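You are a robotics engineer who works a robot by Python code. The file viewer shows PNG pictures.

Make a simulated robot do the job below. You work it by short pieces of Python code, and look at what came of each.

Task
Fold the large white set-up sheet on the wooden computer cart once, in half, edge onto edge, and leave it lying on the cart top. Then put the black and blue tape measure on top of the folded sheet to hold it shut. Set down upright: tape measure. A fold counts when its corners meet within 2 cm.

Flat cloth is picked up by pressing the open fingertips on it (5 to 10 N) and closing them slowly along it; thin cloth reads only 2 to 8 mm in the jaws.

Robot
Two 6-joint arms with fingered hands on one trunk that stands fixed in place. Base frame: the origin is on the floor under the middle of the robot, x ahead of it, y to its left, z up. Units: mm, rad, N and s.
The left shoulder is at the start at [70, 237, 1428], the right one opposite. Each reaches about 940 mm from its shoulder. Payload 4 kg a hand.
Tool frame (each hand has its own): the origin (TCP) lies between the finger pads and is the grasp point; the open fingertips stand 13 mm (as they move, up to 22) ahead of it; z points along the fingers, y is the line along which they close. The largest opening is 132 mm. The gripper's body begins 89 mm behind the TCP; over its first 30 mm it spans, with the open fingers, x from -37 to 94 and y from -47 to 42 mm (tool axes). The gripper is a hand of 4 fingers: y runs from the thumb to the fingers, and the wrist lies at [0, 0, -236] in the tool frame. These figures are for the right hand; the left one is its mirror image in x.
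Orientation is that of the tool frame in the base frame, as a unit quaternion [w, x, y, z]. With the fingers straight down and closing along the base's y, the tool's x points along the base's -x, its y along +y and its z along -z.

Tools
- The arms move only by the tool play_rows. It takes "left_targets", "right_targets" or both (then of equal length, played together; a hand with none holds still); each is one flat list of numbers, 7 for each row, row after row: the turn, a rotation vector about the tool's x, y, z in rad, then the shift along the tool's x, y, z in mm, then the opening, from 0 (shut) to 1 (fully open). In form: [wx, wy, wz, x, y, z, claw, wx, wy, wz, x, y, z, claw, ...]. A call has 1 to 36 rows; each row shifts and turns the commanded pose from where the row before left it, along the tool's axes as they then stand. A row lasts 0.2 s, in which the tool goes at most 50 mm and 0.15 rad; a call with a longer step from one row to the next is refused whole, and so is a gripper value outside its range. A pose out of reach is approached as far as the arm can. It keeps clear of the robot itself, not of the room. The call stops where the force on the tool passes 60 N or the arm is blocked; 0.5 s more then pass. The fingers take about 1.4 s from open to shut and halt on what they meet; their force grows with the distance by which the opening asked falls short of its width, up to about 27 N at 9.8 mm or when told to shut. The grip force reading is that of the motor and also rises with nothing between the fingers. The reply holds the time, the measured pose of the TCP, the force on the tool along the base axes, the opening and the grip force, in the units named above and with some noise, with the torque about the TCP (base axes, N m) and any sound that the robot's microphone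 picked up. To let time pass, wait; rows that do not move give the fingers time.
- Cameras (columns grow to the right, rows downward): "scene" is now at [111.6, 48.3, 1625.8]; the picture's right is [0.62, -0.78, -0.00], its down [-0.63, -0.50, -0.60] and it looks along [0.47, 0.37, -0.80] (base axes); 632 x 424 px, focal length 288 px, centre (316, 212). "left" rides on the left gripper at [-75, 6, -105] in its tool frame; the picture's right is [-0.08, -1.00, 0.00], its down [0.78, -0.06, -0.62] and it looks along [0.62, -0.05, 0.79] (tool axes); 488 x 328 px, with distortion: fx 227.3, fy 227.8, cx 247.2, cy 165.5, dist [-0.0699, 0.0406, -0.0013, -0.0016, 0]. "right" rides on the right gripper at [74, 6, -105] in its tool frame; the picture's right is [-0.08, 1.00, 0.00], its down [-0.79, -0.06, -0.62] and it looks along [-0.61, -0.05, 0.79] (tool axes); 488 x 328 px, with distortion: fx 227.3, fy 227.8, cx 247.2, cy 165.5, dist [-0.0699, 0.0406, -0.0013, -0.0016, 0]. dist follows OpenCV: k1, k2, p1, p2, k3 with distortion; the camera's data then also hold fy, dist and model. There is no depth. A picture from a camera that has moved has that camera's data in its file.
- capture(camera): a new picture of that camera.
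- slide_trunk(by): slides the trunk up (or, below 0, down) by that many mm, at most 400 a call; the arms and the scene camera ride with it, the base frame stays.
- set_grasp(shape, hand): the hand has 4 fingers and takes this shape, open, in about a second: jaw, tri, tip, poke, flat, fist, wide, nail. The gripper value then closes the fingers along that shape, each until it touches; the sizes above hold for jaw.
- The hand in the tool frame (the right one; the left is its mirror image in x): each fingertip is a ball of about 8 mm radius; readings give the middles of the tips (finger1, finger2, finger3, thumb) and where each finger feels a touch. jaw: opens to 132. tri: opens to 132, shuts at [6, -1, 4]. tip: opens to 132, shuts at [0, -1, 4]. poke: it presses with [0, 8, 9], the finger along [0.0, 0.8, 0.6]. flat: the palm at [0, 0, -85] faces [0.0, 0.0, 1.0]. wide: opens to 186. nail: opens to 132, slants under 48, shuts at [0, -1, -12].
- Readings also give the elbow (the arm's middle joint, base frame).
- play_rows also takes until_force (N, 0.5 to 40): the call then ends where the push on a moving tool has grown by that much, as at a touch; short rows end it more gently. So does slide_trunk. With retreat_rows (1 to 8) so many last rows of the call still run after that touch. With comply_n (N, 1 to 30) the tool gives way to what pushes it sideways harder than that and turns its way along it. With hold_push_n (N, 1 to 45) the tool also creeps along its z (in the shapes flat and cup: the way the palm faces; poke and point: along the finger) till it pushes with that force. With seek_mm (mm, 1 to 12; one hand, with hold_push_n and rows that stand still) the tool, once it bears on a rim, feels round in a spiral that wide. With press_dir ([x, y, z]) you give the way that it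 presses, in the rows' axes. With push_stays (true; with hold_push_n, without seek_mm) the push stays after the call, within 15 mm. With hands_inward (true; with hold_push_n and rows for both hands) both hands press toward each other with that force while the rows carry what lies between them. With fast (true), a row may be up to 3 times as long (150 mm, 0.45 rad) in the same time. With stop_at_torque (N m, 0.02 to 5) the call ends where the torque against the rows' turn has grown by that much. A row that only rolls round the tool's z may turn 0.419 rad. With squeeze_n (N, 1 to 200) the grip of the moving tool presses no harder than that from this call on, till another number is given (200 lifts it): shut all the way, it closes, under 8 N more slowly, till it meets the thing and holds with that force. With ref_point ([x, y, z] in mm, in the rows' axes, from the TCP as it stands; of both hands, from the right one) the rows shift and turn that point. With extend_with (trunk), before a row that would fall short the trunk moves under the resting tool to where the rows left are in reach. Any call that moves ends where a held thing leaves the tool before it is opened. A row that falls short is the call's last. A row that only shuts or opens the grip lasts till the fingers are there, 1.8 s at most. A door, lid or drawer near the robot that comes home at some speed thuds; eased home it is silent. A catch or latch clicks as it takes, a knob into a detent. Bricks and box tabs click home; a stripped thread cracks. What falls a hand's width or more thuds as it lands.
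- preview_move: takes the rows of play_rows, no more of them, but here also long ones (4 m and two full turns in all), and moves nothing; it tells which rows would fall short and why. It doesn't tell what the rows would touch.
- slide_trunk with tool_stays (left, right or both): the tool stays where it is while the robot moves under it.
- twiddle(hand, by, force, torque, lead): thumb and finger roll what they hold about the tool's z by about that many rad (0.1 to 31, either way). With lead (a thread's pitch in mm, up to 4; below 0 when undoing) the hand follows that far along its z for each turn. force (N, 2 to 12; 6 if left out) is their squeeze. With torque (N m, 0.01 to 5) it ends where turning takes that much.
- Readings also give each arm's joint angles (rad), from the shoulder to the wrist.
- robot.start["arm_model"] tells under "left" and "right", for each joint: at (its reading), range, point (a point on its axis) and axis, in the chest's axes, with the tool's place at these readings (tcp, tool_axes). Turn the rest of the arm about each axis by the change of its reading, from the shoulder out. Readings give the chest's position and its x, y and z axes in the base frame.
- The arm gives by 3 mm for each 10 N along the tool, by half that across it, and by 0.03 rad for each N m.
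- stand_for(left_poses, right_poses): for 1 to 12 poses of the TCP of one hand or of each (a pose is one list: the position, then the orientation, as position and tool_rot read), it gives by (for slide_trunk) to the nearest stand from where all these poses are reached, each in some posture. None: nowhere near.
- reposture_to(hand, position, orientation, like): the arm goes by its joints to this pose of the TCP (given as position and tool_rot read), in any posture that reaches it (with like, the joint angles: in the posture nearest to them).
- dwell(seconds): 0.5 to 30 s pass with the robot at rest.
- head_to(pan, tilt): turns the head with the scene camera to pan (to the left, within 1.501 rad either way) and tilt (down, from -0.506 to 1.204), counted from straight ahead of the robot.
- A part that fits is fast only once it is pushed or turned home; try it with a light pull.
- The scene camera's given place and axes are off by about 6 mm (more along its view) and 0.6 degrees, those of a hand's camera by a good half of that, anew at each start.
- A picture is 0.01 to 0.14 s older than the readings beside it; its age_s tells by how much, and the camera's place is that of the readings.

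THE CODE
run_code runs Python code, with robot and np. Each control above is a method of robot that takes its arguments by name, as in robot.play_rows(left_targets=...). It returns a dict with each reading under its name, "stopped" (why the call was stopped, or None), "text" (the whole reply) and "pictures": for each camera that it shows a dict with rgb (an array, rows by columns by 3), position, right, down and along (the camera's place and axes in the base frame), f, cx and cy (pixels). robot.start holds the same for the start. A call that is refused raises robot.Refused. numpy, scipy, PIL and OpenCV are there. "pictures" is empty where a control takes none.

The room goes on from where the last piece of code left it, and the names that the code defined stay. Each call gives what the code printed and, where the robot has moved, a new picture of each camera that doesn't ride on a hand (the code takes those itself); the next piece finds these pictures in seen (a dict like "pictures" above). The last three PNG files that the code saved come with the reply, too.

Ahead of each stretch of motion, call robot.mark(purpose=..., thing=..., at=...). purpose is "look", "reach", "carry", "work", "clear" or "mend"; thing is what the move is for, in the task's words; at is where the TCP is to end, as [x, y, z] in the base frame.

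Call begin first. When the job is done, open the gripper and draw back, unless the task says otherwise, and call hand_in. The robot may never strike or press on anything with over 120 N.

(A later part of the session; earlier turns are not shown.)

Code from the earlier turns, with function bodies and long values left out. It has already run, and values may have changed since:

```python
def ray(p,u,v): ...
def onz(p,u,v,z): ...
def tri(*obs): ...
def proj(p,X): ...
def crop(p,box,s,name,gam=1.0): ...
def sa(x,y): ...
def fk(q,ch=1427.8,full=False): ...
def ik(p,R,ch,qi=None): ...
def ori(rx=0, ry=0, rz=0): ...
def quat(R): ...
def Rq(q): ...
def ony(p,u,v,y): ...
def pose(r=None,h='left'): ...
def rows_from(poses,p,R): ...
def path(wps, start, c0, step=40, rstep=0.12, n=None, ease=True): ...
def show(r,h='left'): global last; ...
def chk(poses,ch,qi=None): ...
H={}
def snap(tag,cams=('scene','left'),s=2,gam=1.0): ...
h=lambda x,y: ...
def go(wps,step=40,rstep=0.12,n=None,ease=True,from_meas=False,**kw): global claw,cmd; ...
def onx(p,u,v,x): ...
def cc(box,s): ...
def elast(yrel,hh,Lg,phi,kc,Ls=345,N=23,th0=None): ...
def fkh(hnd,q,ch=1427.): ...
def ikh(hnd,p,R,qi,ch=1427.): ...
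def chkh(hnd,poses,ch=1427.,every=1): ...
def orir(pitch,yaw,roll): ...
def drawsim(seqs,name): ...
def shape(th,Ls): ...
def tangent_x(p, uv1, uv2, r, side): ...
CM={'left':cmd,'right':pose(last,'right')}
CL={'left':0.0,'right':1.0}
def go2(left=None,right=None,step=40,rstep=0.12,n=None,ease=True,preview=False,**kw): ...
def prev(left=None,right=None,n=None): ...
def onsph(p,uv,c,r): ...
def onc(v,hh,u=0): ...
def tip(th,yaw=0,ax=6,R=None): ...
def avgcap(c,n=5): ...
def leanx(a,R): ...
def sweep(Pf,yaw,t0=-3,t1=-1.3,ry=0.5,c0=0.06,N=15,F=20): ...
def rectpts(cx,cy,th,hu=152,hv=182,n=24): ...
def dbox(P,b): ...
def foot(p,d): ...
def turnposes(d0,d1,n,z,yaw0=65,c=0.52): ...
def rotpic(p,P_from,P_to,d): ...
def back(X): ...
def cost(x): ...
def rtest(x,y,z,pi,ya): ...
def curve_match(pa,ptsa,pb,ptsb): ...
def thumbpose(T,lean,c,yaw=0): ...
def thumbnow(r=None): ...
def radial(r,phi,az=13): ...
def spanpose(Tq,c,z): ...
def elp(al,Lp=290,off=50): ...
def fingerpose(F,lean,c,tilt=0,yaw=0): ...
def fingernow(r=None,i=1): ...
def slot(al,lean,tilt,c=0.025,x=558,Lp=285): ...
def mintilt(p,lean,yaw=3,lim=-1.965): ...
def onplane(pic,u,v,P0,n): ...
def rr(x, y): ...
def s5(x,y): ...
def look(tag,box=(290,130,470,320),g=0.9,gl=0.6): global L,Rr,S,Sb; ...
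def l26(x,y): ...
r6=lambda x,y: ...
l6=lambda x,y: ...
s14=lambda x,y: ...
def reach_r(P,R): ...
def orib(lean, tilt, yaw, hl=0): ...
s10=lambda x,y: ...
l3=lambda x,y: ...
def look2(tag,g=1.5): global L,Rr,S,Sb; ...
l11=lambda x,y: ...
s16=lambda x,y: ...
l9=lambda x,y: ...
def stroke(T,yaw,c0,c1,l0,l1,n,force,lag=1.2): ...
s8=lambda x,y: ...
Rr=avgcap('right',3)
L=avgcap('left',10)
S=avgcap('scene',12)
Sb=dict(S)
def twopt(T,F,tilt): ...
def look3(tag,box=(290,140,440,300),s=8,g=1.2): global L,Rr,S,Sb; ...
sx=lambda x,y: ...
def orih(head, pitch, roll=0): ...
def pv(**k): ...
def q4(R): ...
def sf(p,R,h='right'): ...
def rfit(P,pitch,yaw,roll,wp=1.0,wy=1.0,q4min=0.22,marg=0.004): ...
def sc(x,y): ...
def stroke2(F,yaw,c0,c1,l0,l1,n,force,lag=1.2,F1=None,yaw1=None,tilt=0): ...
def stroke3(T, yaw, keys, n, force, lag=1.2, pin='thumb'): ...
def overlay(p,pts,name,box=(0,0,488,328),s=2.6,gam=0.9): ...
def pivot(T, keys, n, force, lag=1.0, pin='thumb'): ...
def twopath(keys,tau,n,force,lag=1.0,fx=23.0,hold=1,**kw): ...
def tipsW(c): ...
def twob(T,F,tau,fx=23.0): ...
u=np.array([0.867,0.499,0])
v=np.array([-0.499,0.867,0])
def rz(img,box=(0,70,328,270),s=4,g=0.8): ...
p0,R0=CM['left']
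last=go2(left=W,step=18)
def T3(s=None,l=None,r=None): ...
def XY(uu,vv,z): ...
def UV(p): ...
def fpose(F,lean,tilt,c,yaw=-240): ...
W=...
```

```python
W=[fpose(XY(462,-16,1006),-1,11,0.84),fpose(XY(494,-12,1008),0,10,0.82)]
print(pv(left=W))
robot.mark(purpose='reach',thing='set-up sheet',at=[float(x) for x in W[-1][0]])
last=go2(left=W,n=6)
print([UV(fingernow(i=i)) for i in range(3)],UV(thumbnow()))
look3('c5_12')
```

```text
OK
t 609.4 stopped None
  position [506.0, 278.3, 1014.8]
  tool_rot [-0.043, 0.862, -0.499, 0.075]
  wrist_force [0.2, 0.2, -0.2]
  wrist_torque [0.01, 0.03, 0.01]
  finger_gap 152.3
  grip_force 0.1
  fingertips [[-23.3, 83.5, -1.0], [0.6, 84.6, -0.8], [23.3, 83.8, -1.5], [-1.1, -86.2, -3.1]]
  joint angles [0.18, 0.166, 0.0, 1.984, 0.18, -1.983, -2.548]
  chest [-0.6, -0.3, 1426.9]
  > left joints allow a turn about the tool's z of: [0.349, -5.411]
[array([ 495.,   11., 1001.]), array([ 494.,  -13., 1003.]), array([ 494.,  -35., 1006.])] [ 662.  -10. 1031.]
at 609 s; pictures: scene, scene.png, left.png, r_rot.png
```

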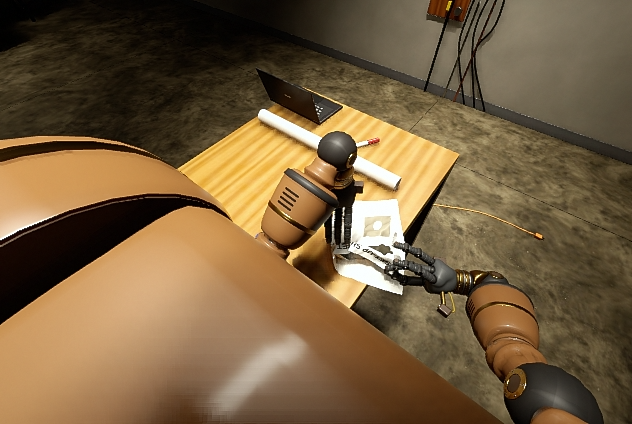

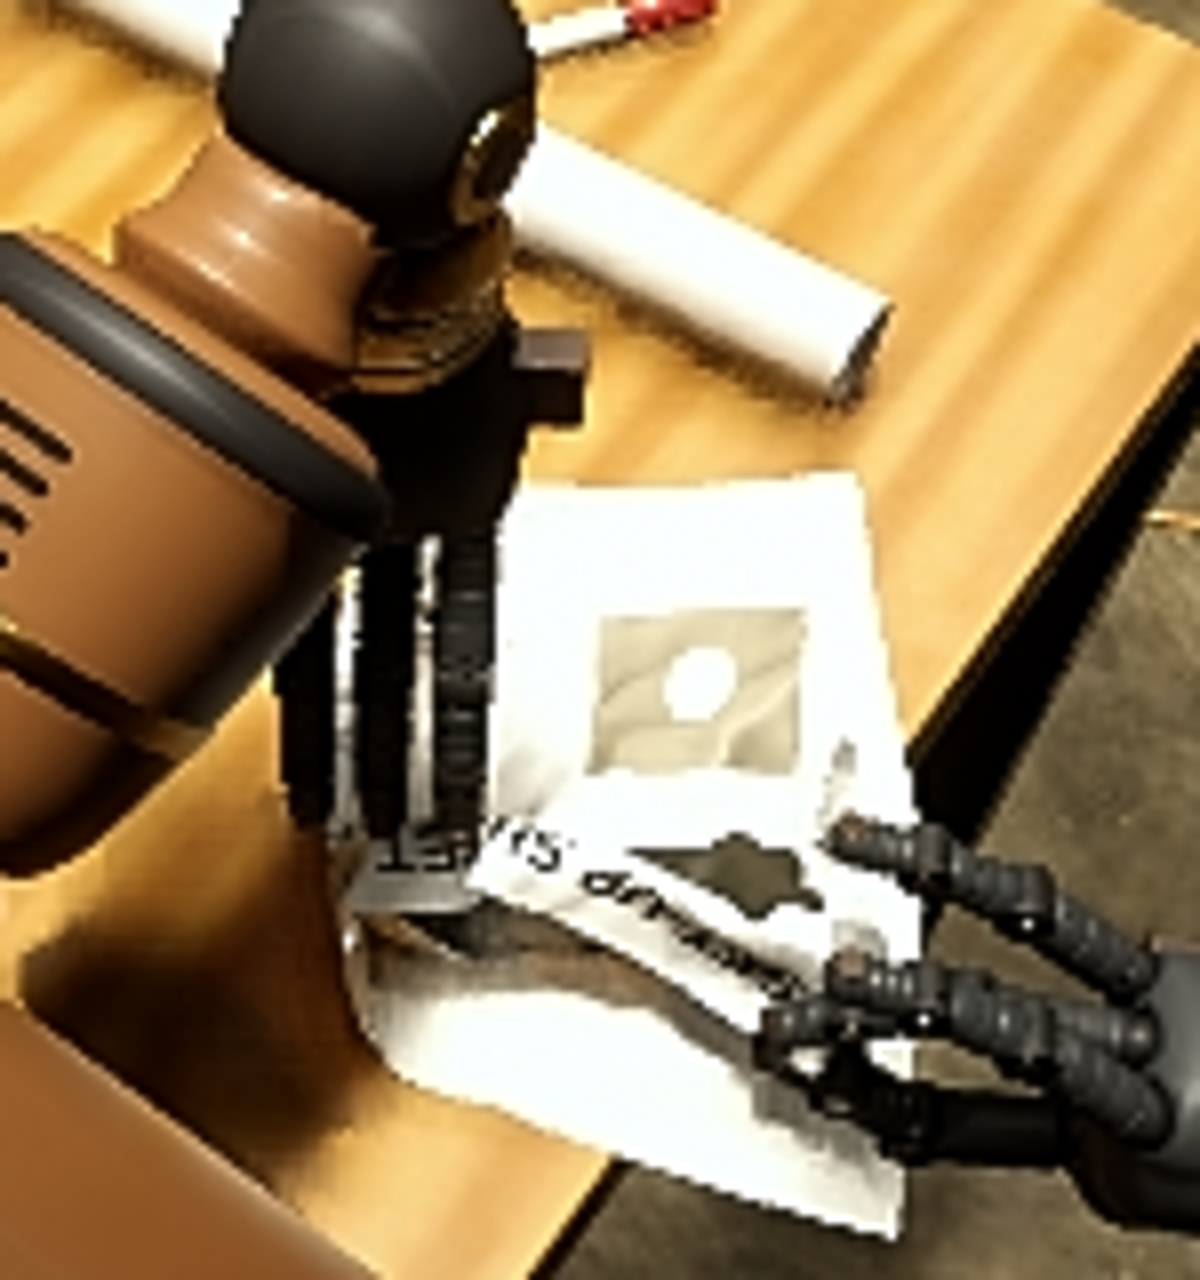

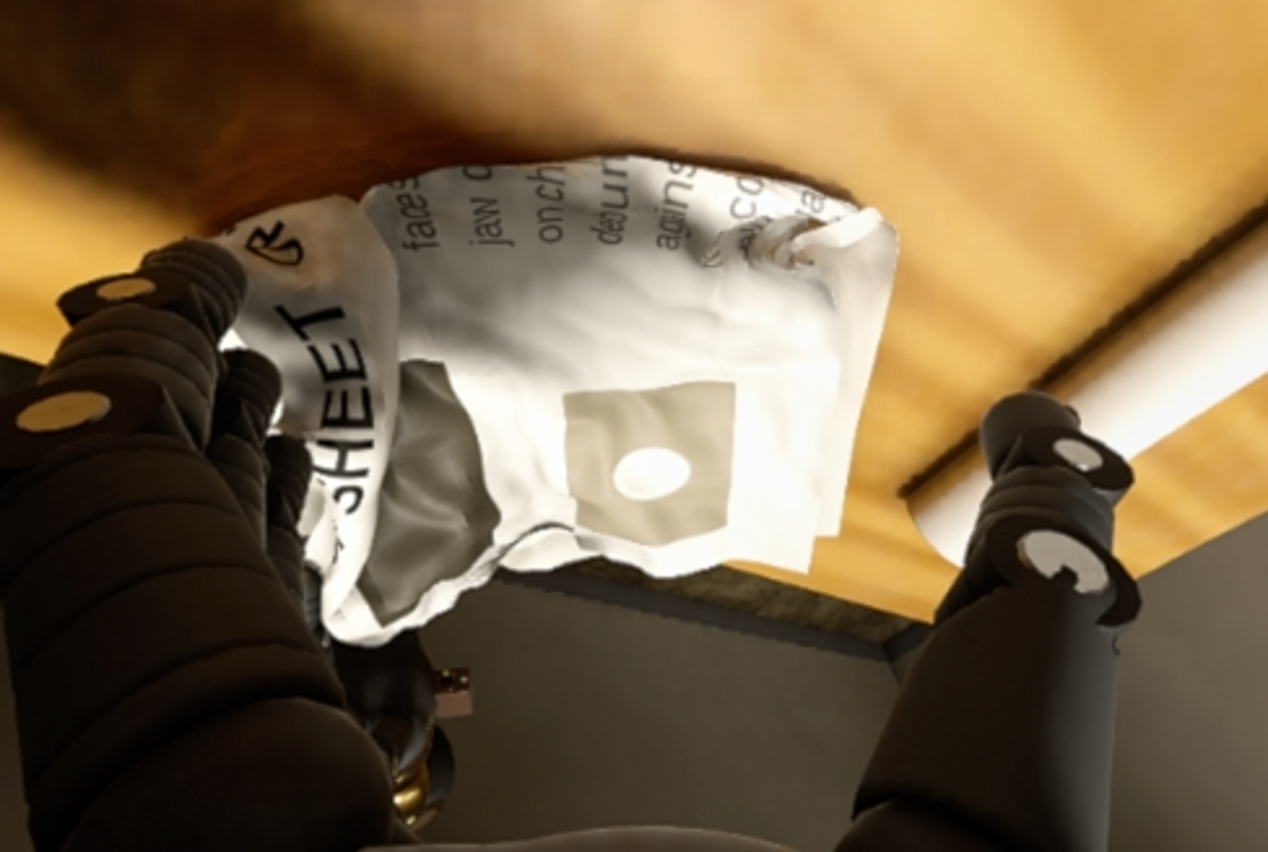

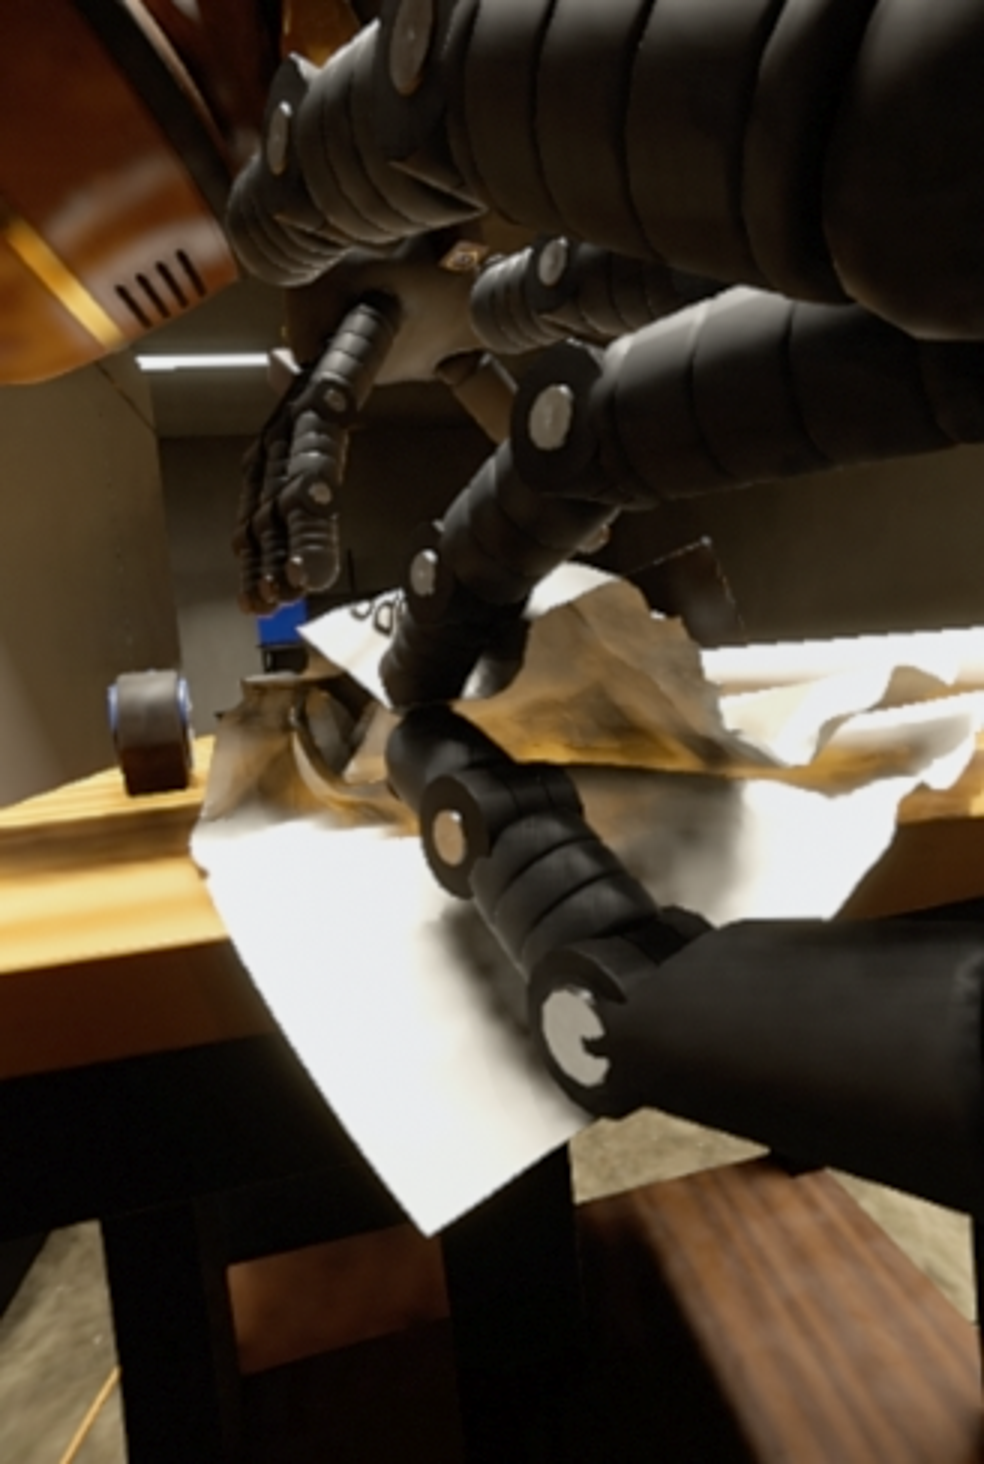

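```python
L1=H['c5_11l'];L2=H['c5_12l']
def T2(a,b,s=None):
    o=[(L1,*l26(*a)),(L2,*l26(*b))]
    if s:o.append((Sb,*sc(*s)))
    X,e=tri(*o);return UV(X),np.round(e,1)
print('Tfoot',T2((480,316),(340,311)))
print('Ttop',T2((415,312),(277,306)))
print('Ttop2',T2((432,346),(296,338)))
print('E1',T2((497,333),(357,328)),T2((500,368),(362,362)))
print('E2',T2((503,413),(370,403)),T2((455,418),(325,410)))
print('H',T2((503,455),(373,445)))
print('O',T2((437,255),(302,255)),'P',T2((410,217),(282,222)))
print('f',T2((553,238),(430,244)),'j',T2((625,240),(502,245)),'a',T2((790,247),(668,250)))
print('rect',T2((663,392),(564,394)),T2((835,381),(735,382)),T2((548,362),(444,362)))
print('far',T2((1025,210),(872,208)),T2((1037,233),(897,236)))
print('Afar',T2((889,572),(808,572)),'Bfar',T2((914,535),(838,536)))
print('kink',T2((492,195),(358,203)),T2((470,187),(338,195)))
crop(L1,(110,60,230,220),6,'a.png',0.7);crop(L2,(60,60,180,220),6,'b.png',0.7)
```

```text
Tfoot (array([504., -17., 968.]), array([0.5, 0.5]))
Ttop (array([490., -15., 968.]), array([0.3, 0.3]))
Ttop2 (array([492., -23., 971.]), array([0.3, 0.3]))
E1 (array([508., -21., 970.]), array([0.6, 0.6])) (array([508., -29., 973.]), array([0.7, 0.7]))
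E2 (array([508., -41., 977.]), array([0.4, 0.4])) (array([496., -43., 976.]), array([0.6, 0.6]))
H (array([507., -53., 981.]), array([0.6, 0.6]))
O (array([494.,  -7., 955.]), array([0.4, 0.4])) P (array([487.,  -4., 942.]), array([0.4, 0.4]))
f (array([523., -16., 930.]), array([0.5, 0.5])) j (array([545., -19., 926.]), array([0.4, 0.4])) a (array([601., -23., 919.]), array([0.4, 0.4]))
rect (array([564., -84., 923.]), array([0.5, 0.5])) (array([637., -82., 921.]), array([0.5, 0.5])) (array([520., -63., 928.]), array([0.1, 0.1]))
far (array([658.,   5., 945.]), array([0.4, 0.4])) (array([677.,  -8., 935.]), array([1.1, 1.1]))
Afar (array([ 682., -171.,  961.]), array([0.3, 0.3])) Bfar (array([ 709., -176.,  938.]), array([0.1, 0.1]))
kink (array([508.,   1., 941.]), array([0.6, 0.6])) (array([502.,   2., 938.]), array([0.5, 0.5]))
at 609 s; pictures: a.png, b.png
```

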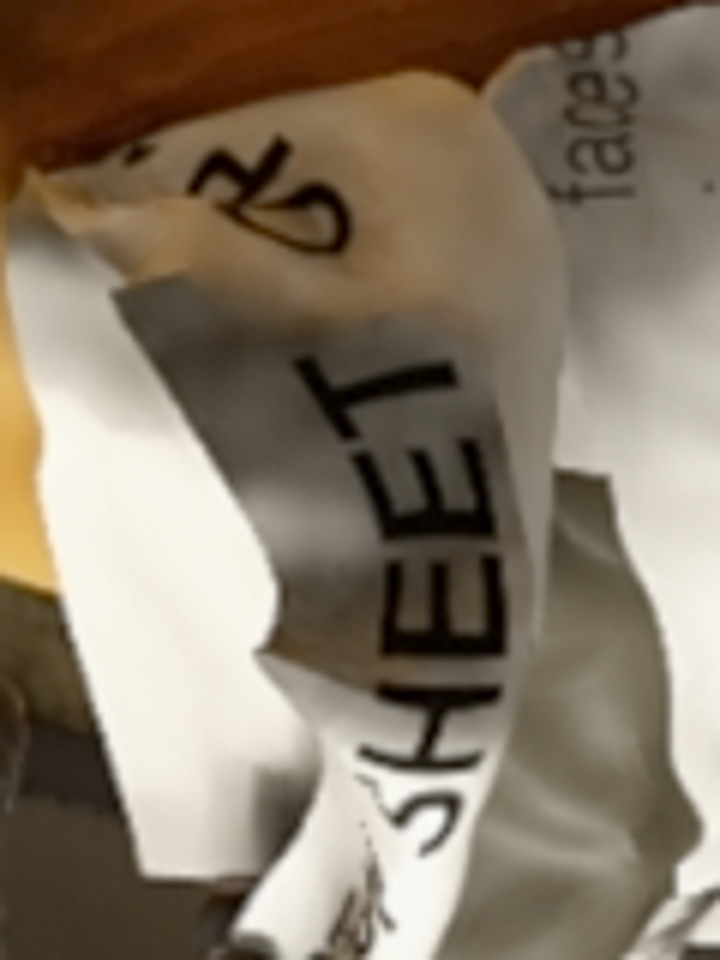

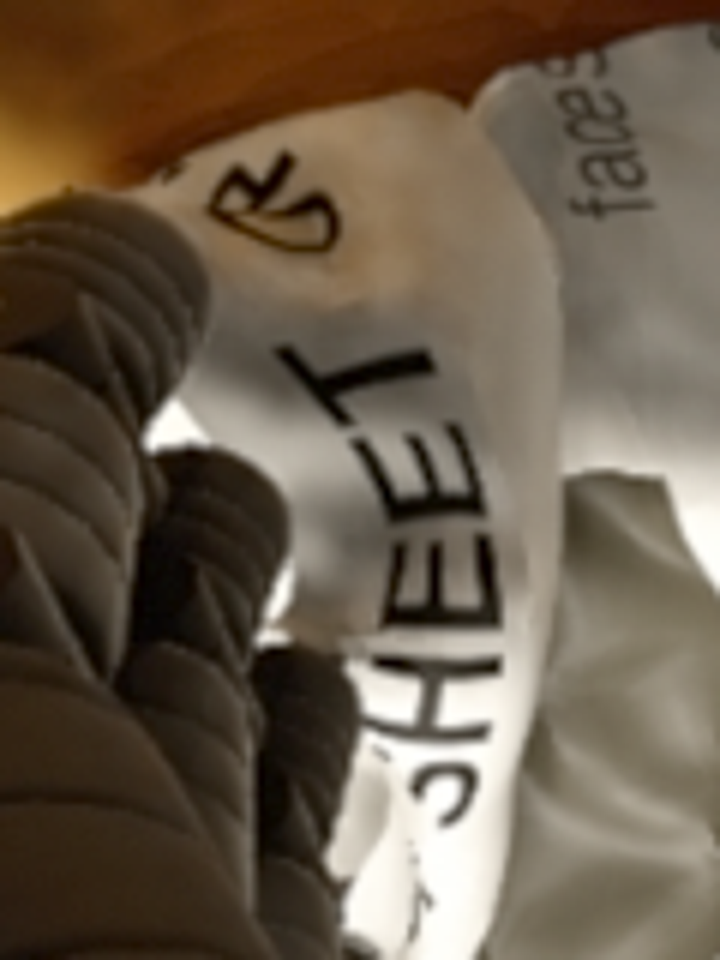

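```python
WL=[fpose(XY(498,-17,984),0,7,0.82),fpose(XY(493,-18,972),0,5,0.82),fpose(XY(481,-21,959),0,3,0.82)]
p0,R0=CM['right'];print(UV(p0))
P1=p0-u*14-v*14+np.array([0,0,-4.]);f_=rfit(P1,1,27,-88);R1=orir(f_[0][0],f_[0][1],-88)
# build rows: right stays for the first part
n=12
PL=path(WL,CM['left'],CL['left'],n=n);PR=[(p0,R0,0.0)]*5+path([(P1,R1,0.0)],CM['right'],0.0,n=n-5)
args=dict(left_targets=rows_from(PL,*CM['left']),right_targets=rows_from(PR,*CM['right']))
t=robot.preview_move(**args)['text'];print(t[:200])
if 'every row is in reach' in t:
    robot.mark(purpose='work',thing='set-up sheet',at=[float(x) for x in WL[-1][0]])
    last=robot.play_rows(**args);CM['left']=WL[-1][:2];CL['left']=0.82;CM['right']=(P1,R1)
    show(last,'left');show(last,'right')
    print([UV(fingernow(i=i)) for i in range(3)],UV(thumbnow()))
    look3('c5_13')
```

```text
[ 456. -150.  960.]
every row is in reach
left fingertips at the last pose, as now bent (base frame): [[416.0, 242.0, 955.0], [426.0, 222.0, 955.0], [439.0, 202.0, 956.0], [574.0, 307.0, 965.0]]
right fingertips at the l
t 612.8 stopped None
  position [500.5, 264.6, 958.4]
  tool_rot [-0.013, 0.865, -0.502, 0.022]
  wrist_force [0.3, -0.2, -0.7]
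  wrist_torque [-0.01, 0.04, 0.01]
  finger_gap 152.3
  grip_force 0.2
  fingertips [[-23.3, 83.5, -1.0], [0.6, 84.6, -0.8], [23.3, 83.8, -1.5], [-1.1, -86.2, -3.1]]
  joint angles [0.178, 0.091, 0.0, 1.82, 0.098, -1.946, -2.597]
  chest [-0.6, -0.3, 1426.9]
  > left joints allow a turn about the tool's z of: [0.349, -5.585]
  > right joints allow a turn about the tool's z of: [5.061, -0.873]
t 612.8 stopped None
  position [464.8, 79.3, 955.9]
  tool_rot [-0.174, -0.155, 0.697, 0.678]
  wrist_force [0.5, 0.0, 0.2]
  wrist_torque [-0.03, -0.05, 0.01]
  finger_gap 0.0
  grip_force 13.6
  fingertips [[23.0, 77.7, 4.3], [-0.1, 6.3, 6.3], [-22.9, 77.5, 3.7], [0.0, -8.8, 5.2]]
  joint angles [0.567, -0.157, 0.0, 0.513, 1.253, -1.841, -2.044]
  chest [-0.6, -0.3, 1426.9]
  > left joints allow a turn about the tool's z of: [0.349, -5.585]
  > right joints allow a turn about the tool's z of: [5.061, -0.873]
[array([482.,   3., 955.]), array([481., -21., 955.]), array([482., -44., 957.])] [652. -20. 965.]
at 613 s; pictures: scene, scene.png, left.png, r_rot.png
```

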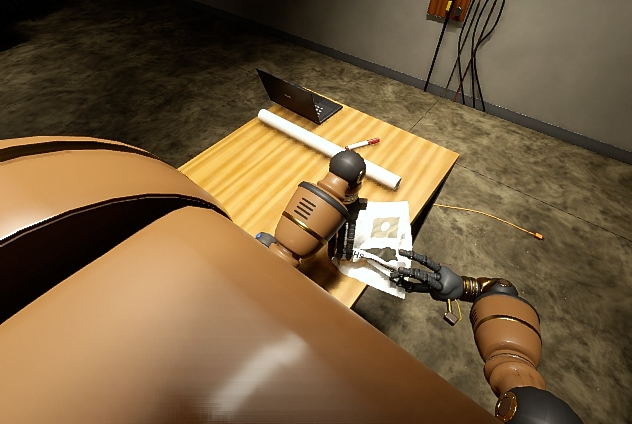

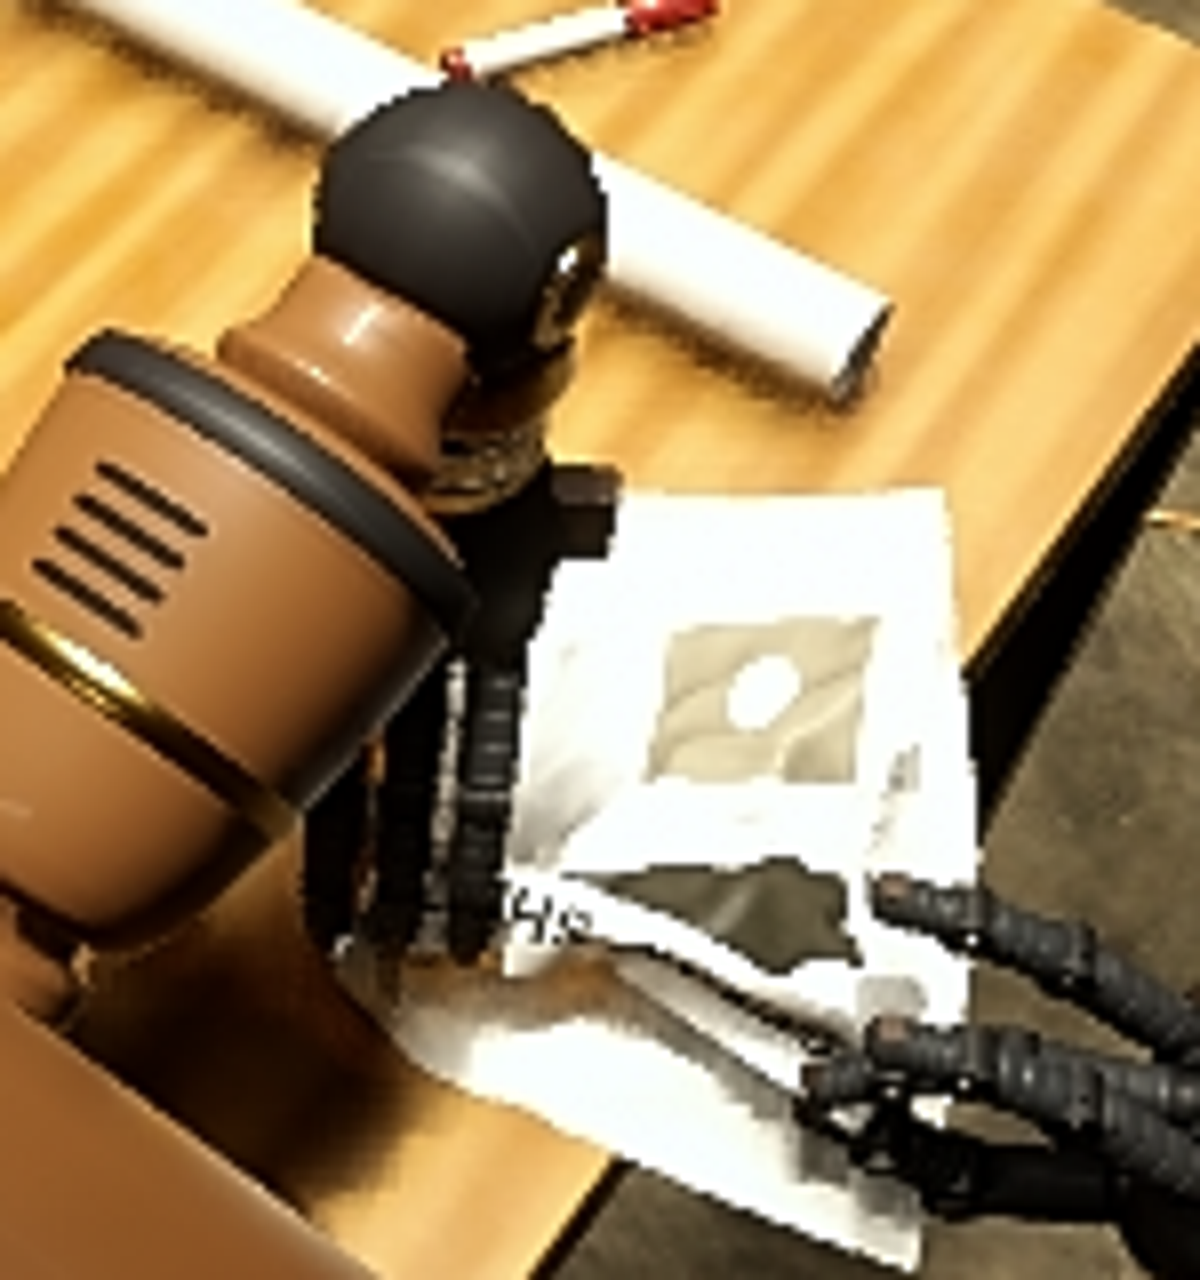

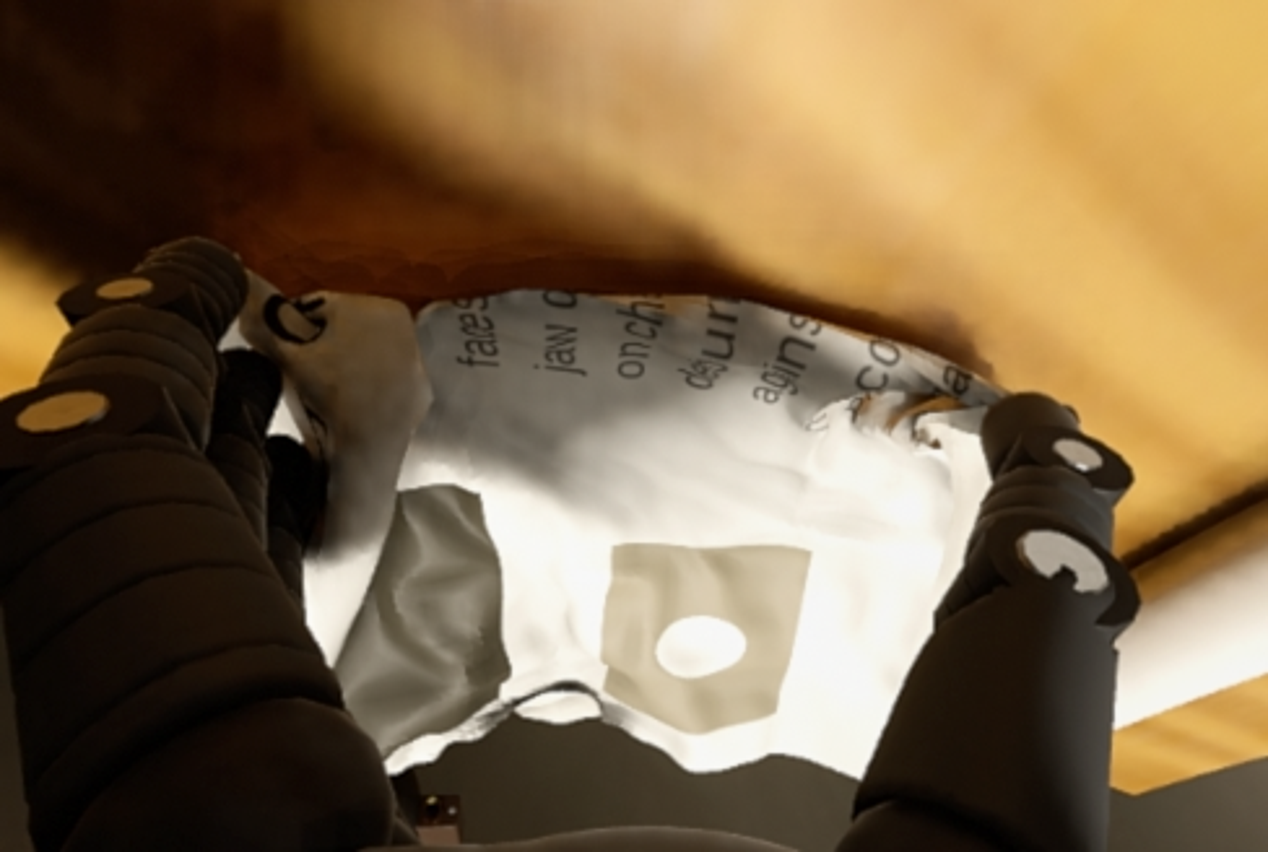

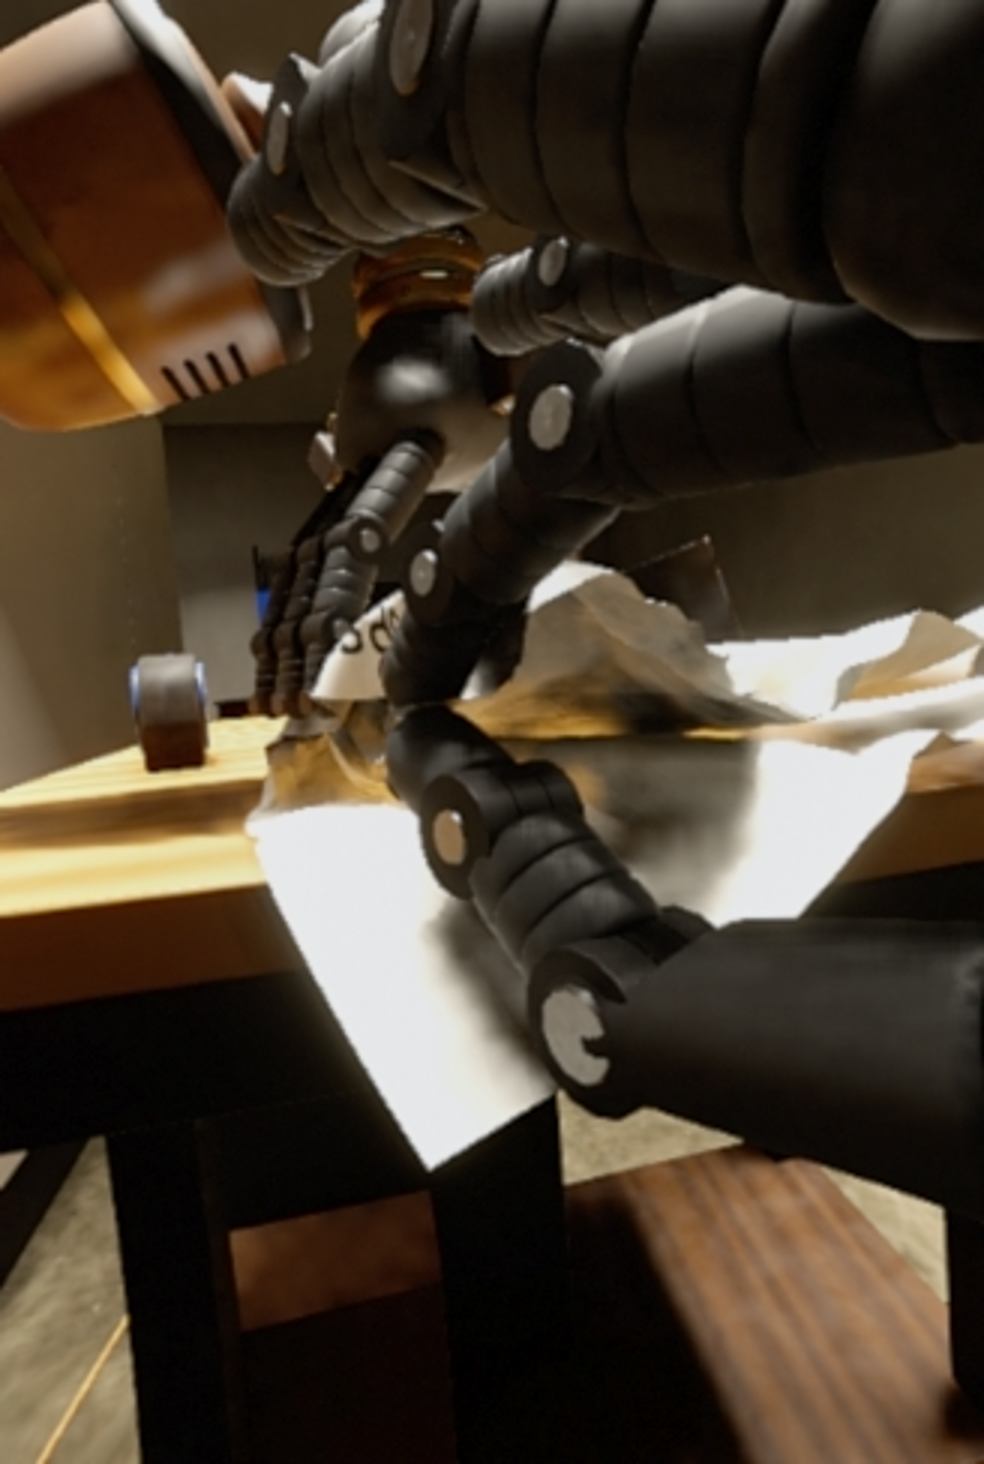

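```python
crop(S,(320,235,385,285),16,'a.png',0.6)
crop(L,(40,70,200,260),6,'b.png',0.55)
rz(Rr,(70,180,180,290),10,0.6).save('c.png')
print('Bnear',T3((915,1270),None,(430,1168)))
for nm,p in dict(kink=(412,318),fb=(480,297),jb=(560,290),ob=(645,295),db=(725,298),ab=(810,317),pb=(890,340),f=(475,365),j=(558,373),o=(630,375),d=(697,385),a=(765,400),knot=(925,430),rect1=(613,546),rect2=(810,548),O=(295,325)).items():
    print(nm,[UV(onz(L,*l26(*p),z))[:2] for z in (920,935,950)])
print('k2',T3((503,975),None,(310,697)),UV(T3((503,975),None,(310,697))[0]))
print('Afar',UV(onz(Sb,*sc(945,488),955)))
```

```text
Bnear (array([450.,  34., 902.]), array([1.7, 1.7]))
kink [array([505., -22.]), array([511., -13.]), array([516.,  -5.])]
fb [array([524., -15.]), array([527.,  -7.]), array([530.,   1.])]
jb [array([544., -12.]), array([545.,  -4.]), array([546.,   3.])]
ob [array([566., -12.]), array([565.,  -5.]), array([563.,   3.])]
db [array([587., -12.]), array([583.,  -4.]), array([580.,   3.])]
ab [array([611., -16.]), array([605.,  -8.]), array([599.,  -0.])]
pb [array([636., -22.]), array([627., -13.]), array([618.,  -5.])]
f [array([520., -36.]), array([524., -26.]), array([528., -16.])]
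j [array([543., -37.]), array([544., -27.]), array([545., -17.])]
o [array([563., -37.]), array([562., -27.]), array([561., -17.])]
d [array([583., -40.]), array([580., -29.]), array([577., -19.])]
a [array([604., -44.]), array([599., -33.]), array([593., -22.])]
knot [array([659., -53.]), array([648., -42.]), array([636., -30.])]
rect1 [array([ 562., -112.]), array([561., -94.]), array([560., -76.])]
rect2 [array([ 636., -112.]), array([627., -94.]), array([618., -76.])]
O [array([474., -25.]), array([483., -16.]), array([491.,  -7.])]
k2 (array([429., 185., 959.]), array([0.2, 0.2])) [464. -54. 959.]
Afar [ 693. -204.  955.]
at 613 s; pictures: a.png, b.png, c.png
```

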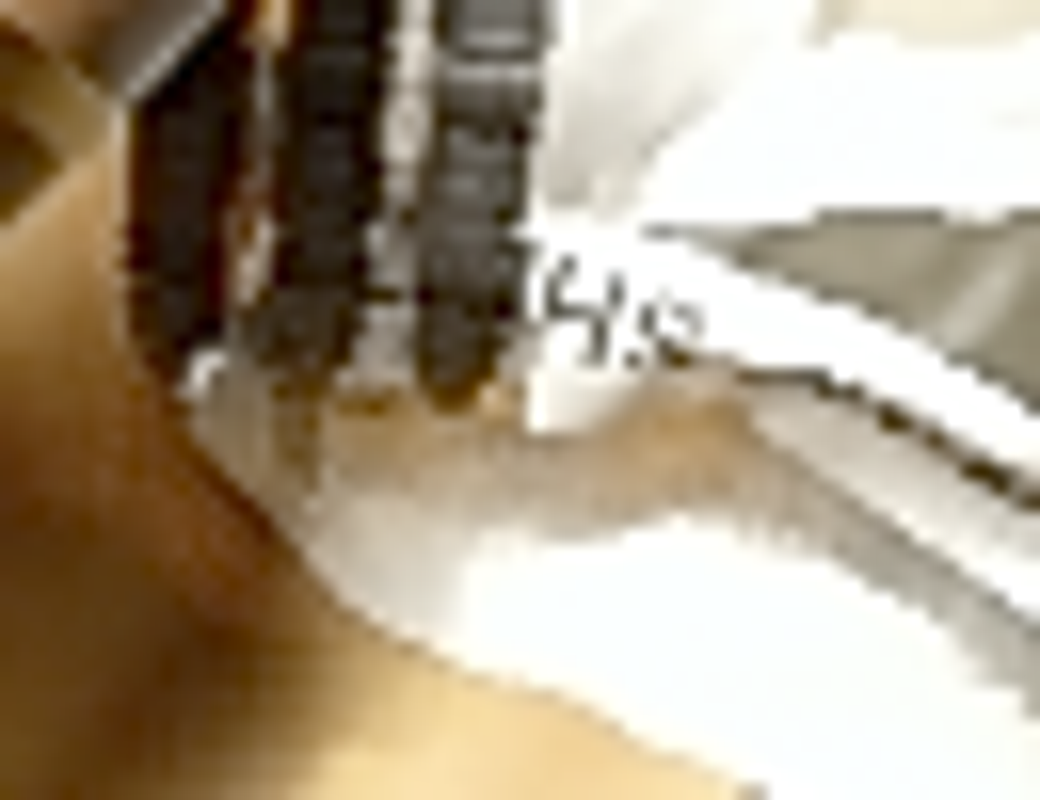

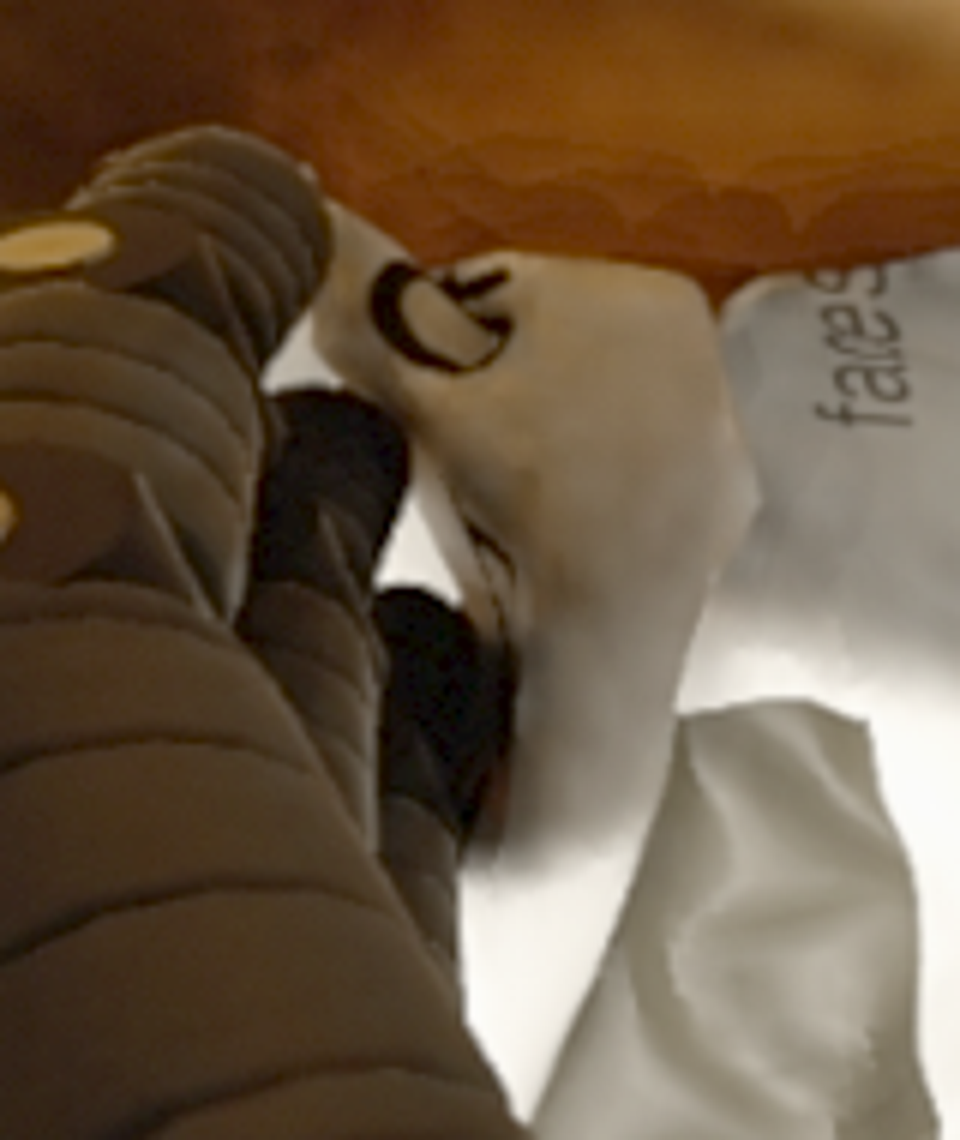

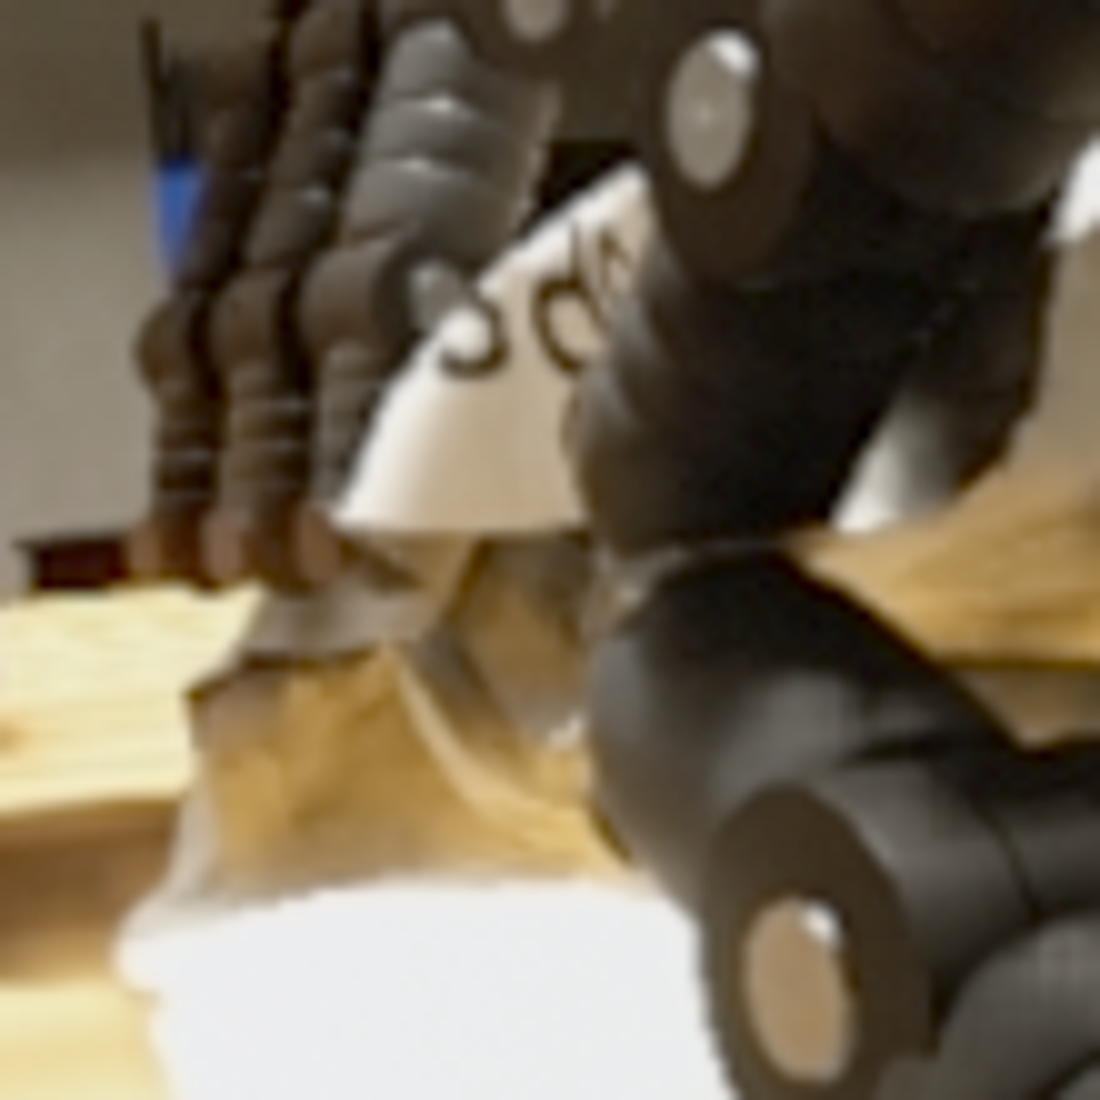

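```python
wT=twob(XY(645,-47,929),XY(531,-38,938),0,0);print(wT[0].round(1),wT[2])
wH=twob(XY(643,-46,958),XY(531,-38,962),0,0)
W=[fpose(XY(483,-22,985),0,7,0.8),fpose(XY(505,-29,994),0,8,0.66),fpose(XY(529,-37,985),0,5,0.54),wH]
print(pv(left=W+[wT]))
```

```text
[530.7 257.3 937.8] 0.5239808667542408
OK
at 613 s; pictures: scene
```

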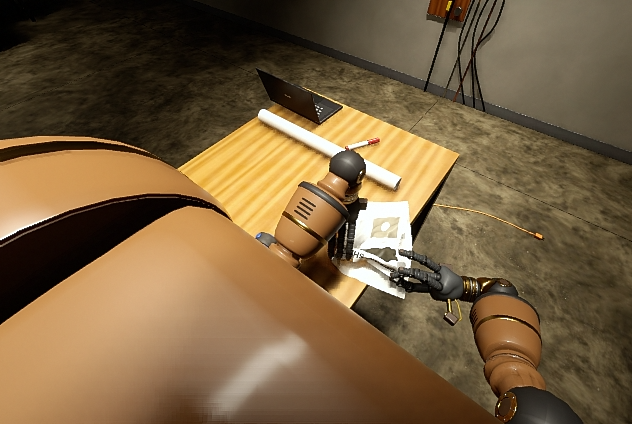

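```python
robot.mark(purpose='reach',thing='set-up sheet',at=[float(x) for x in wT[0]])
last=go2(left=W,n=14)
print([UV(fingernow(i=i)) for i in range(3)],UV(thumbnow()))
look3('c5_14')
```

```text
t 616.2 stopped None
  position [530.3, 257.4, 958.8]
  tool_rot [0.02, 0.848, -0.529, -0.016]
  wrist_force [0.7, -1.1, 0.9]
  wrist_torque [-0.05, 0.05, 0.06]
  finger_gap 95.7
  grip_force 0.0
  fingertips [[-22.6, 55.3, 5.2], [-0.1, 56.2, 4.5], [22.9, 56.4, 5.3], [0.0, -56.8, 3.4]]
  joint angles [0.319, 0.066, 0.0, 1.632, 0.087, -2.0, -2.676]
  chest [-0.5, -0.3, 1426.9]
  > left joints allow a turn about the tool's z of: [0.175, -5.585]
[array([534., -16., 957.]), array([532., -38., 957.]), array([530., -61., 956.])] [644. -46. 953.]
at 617 s; pictures: scene, scene.png, left.png, r_rot.png
```

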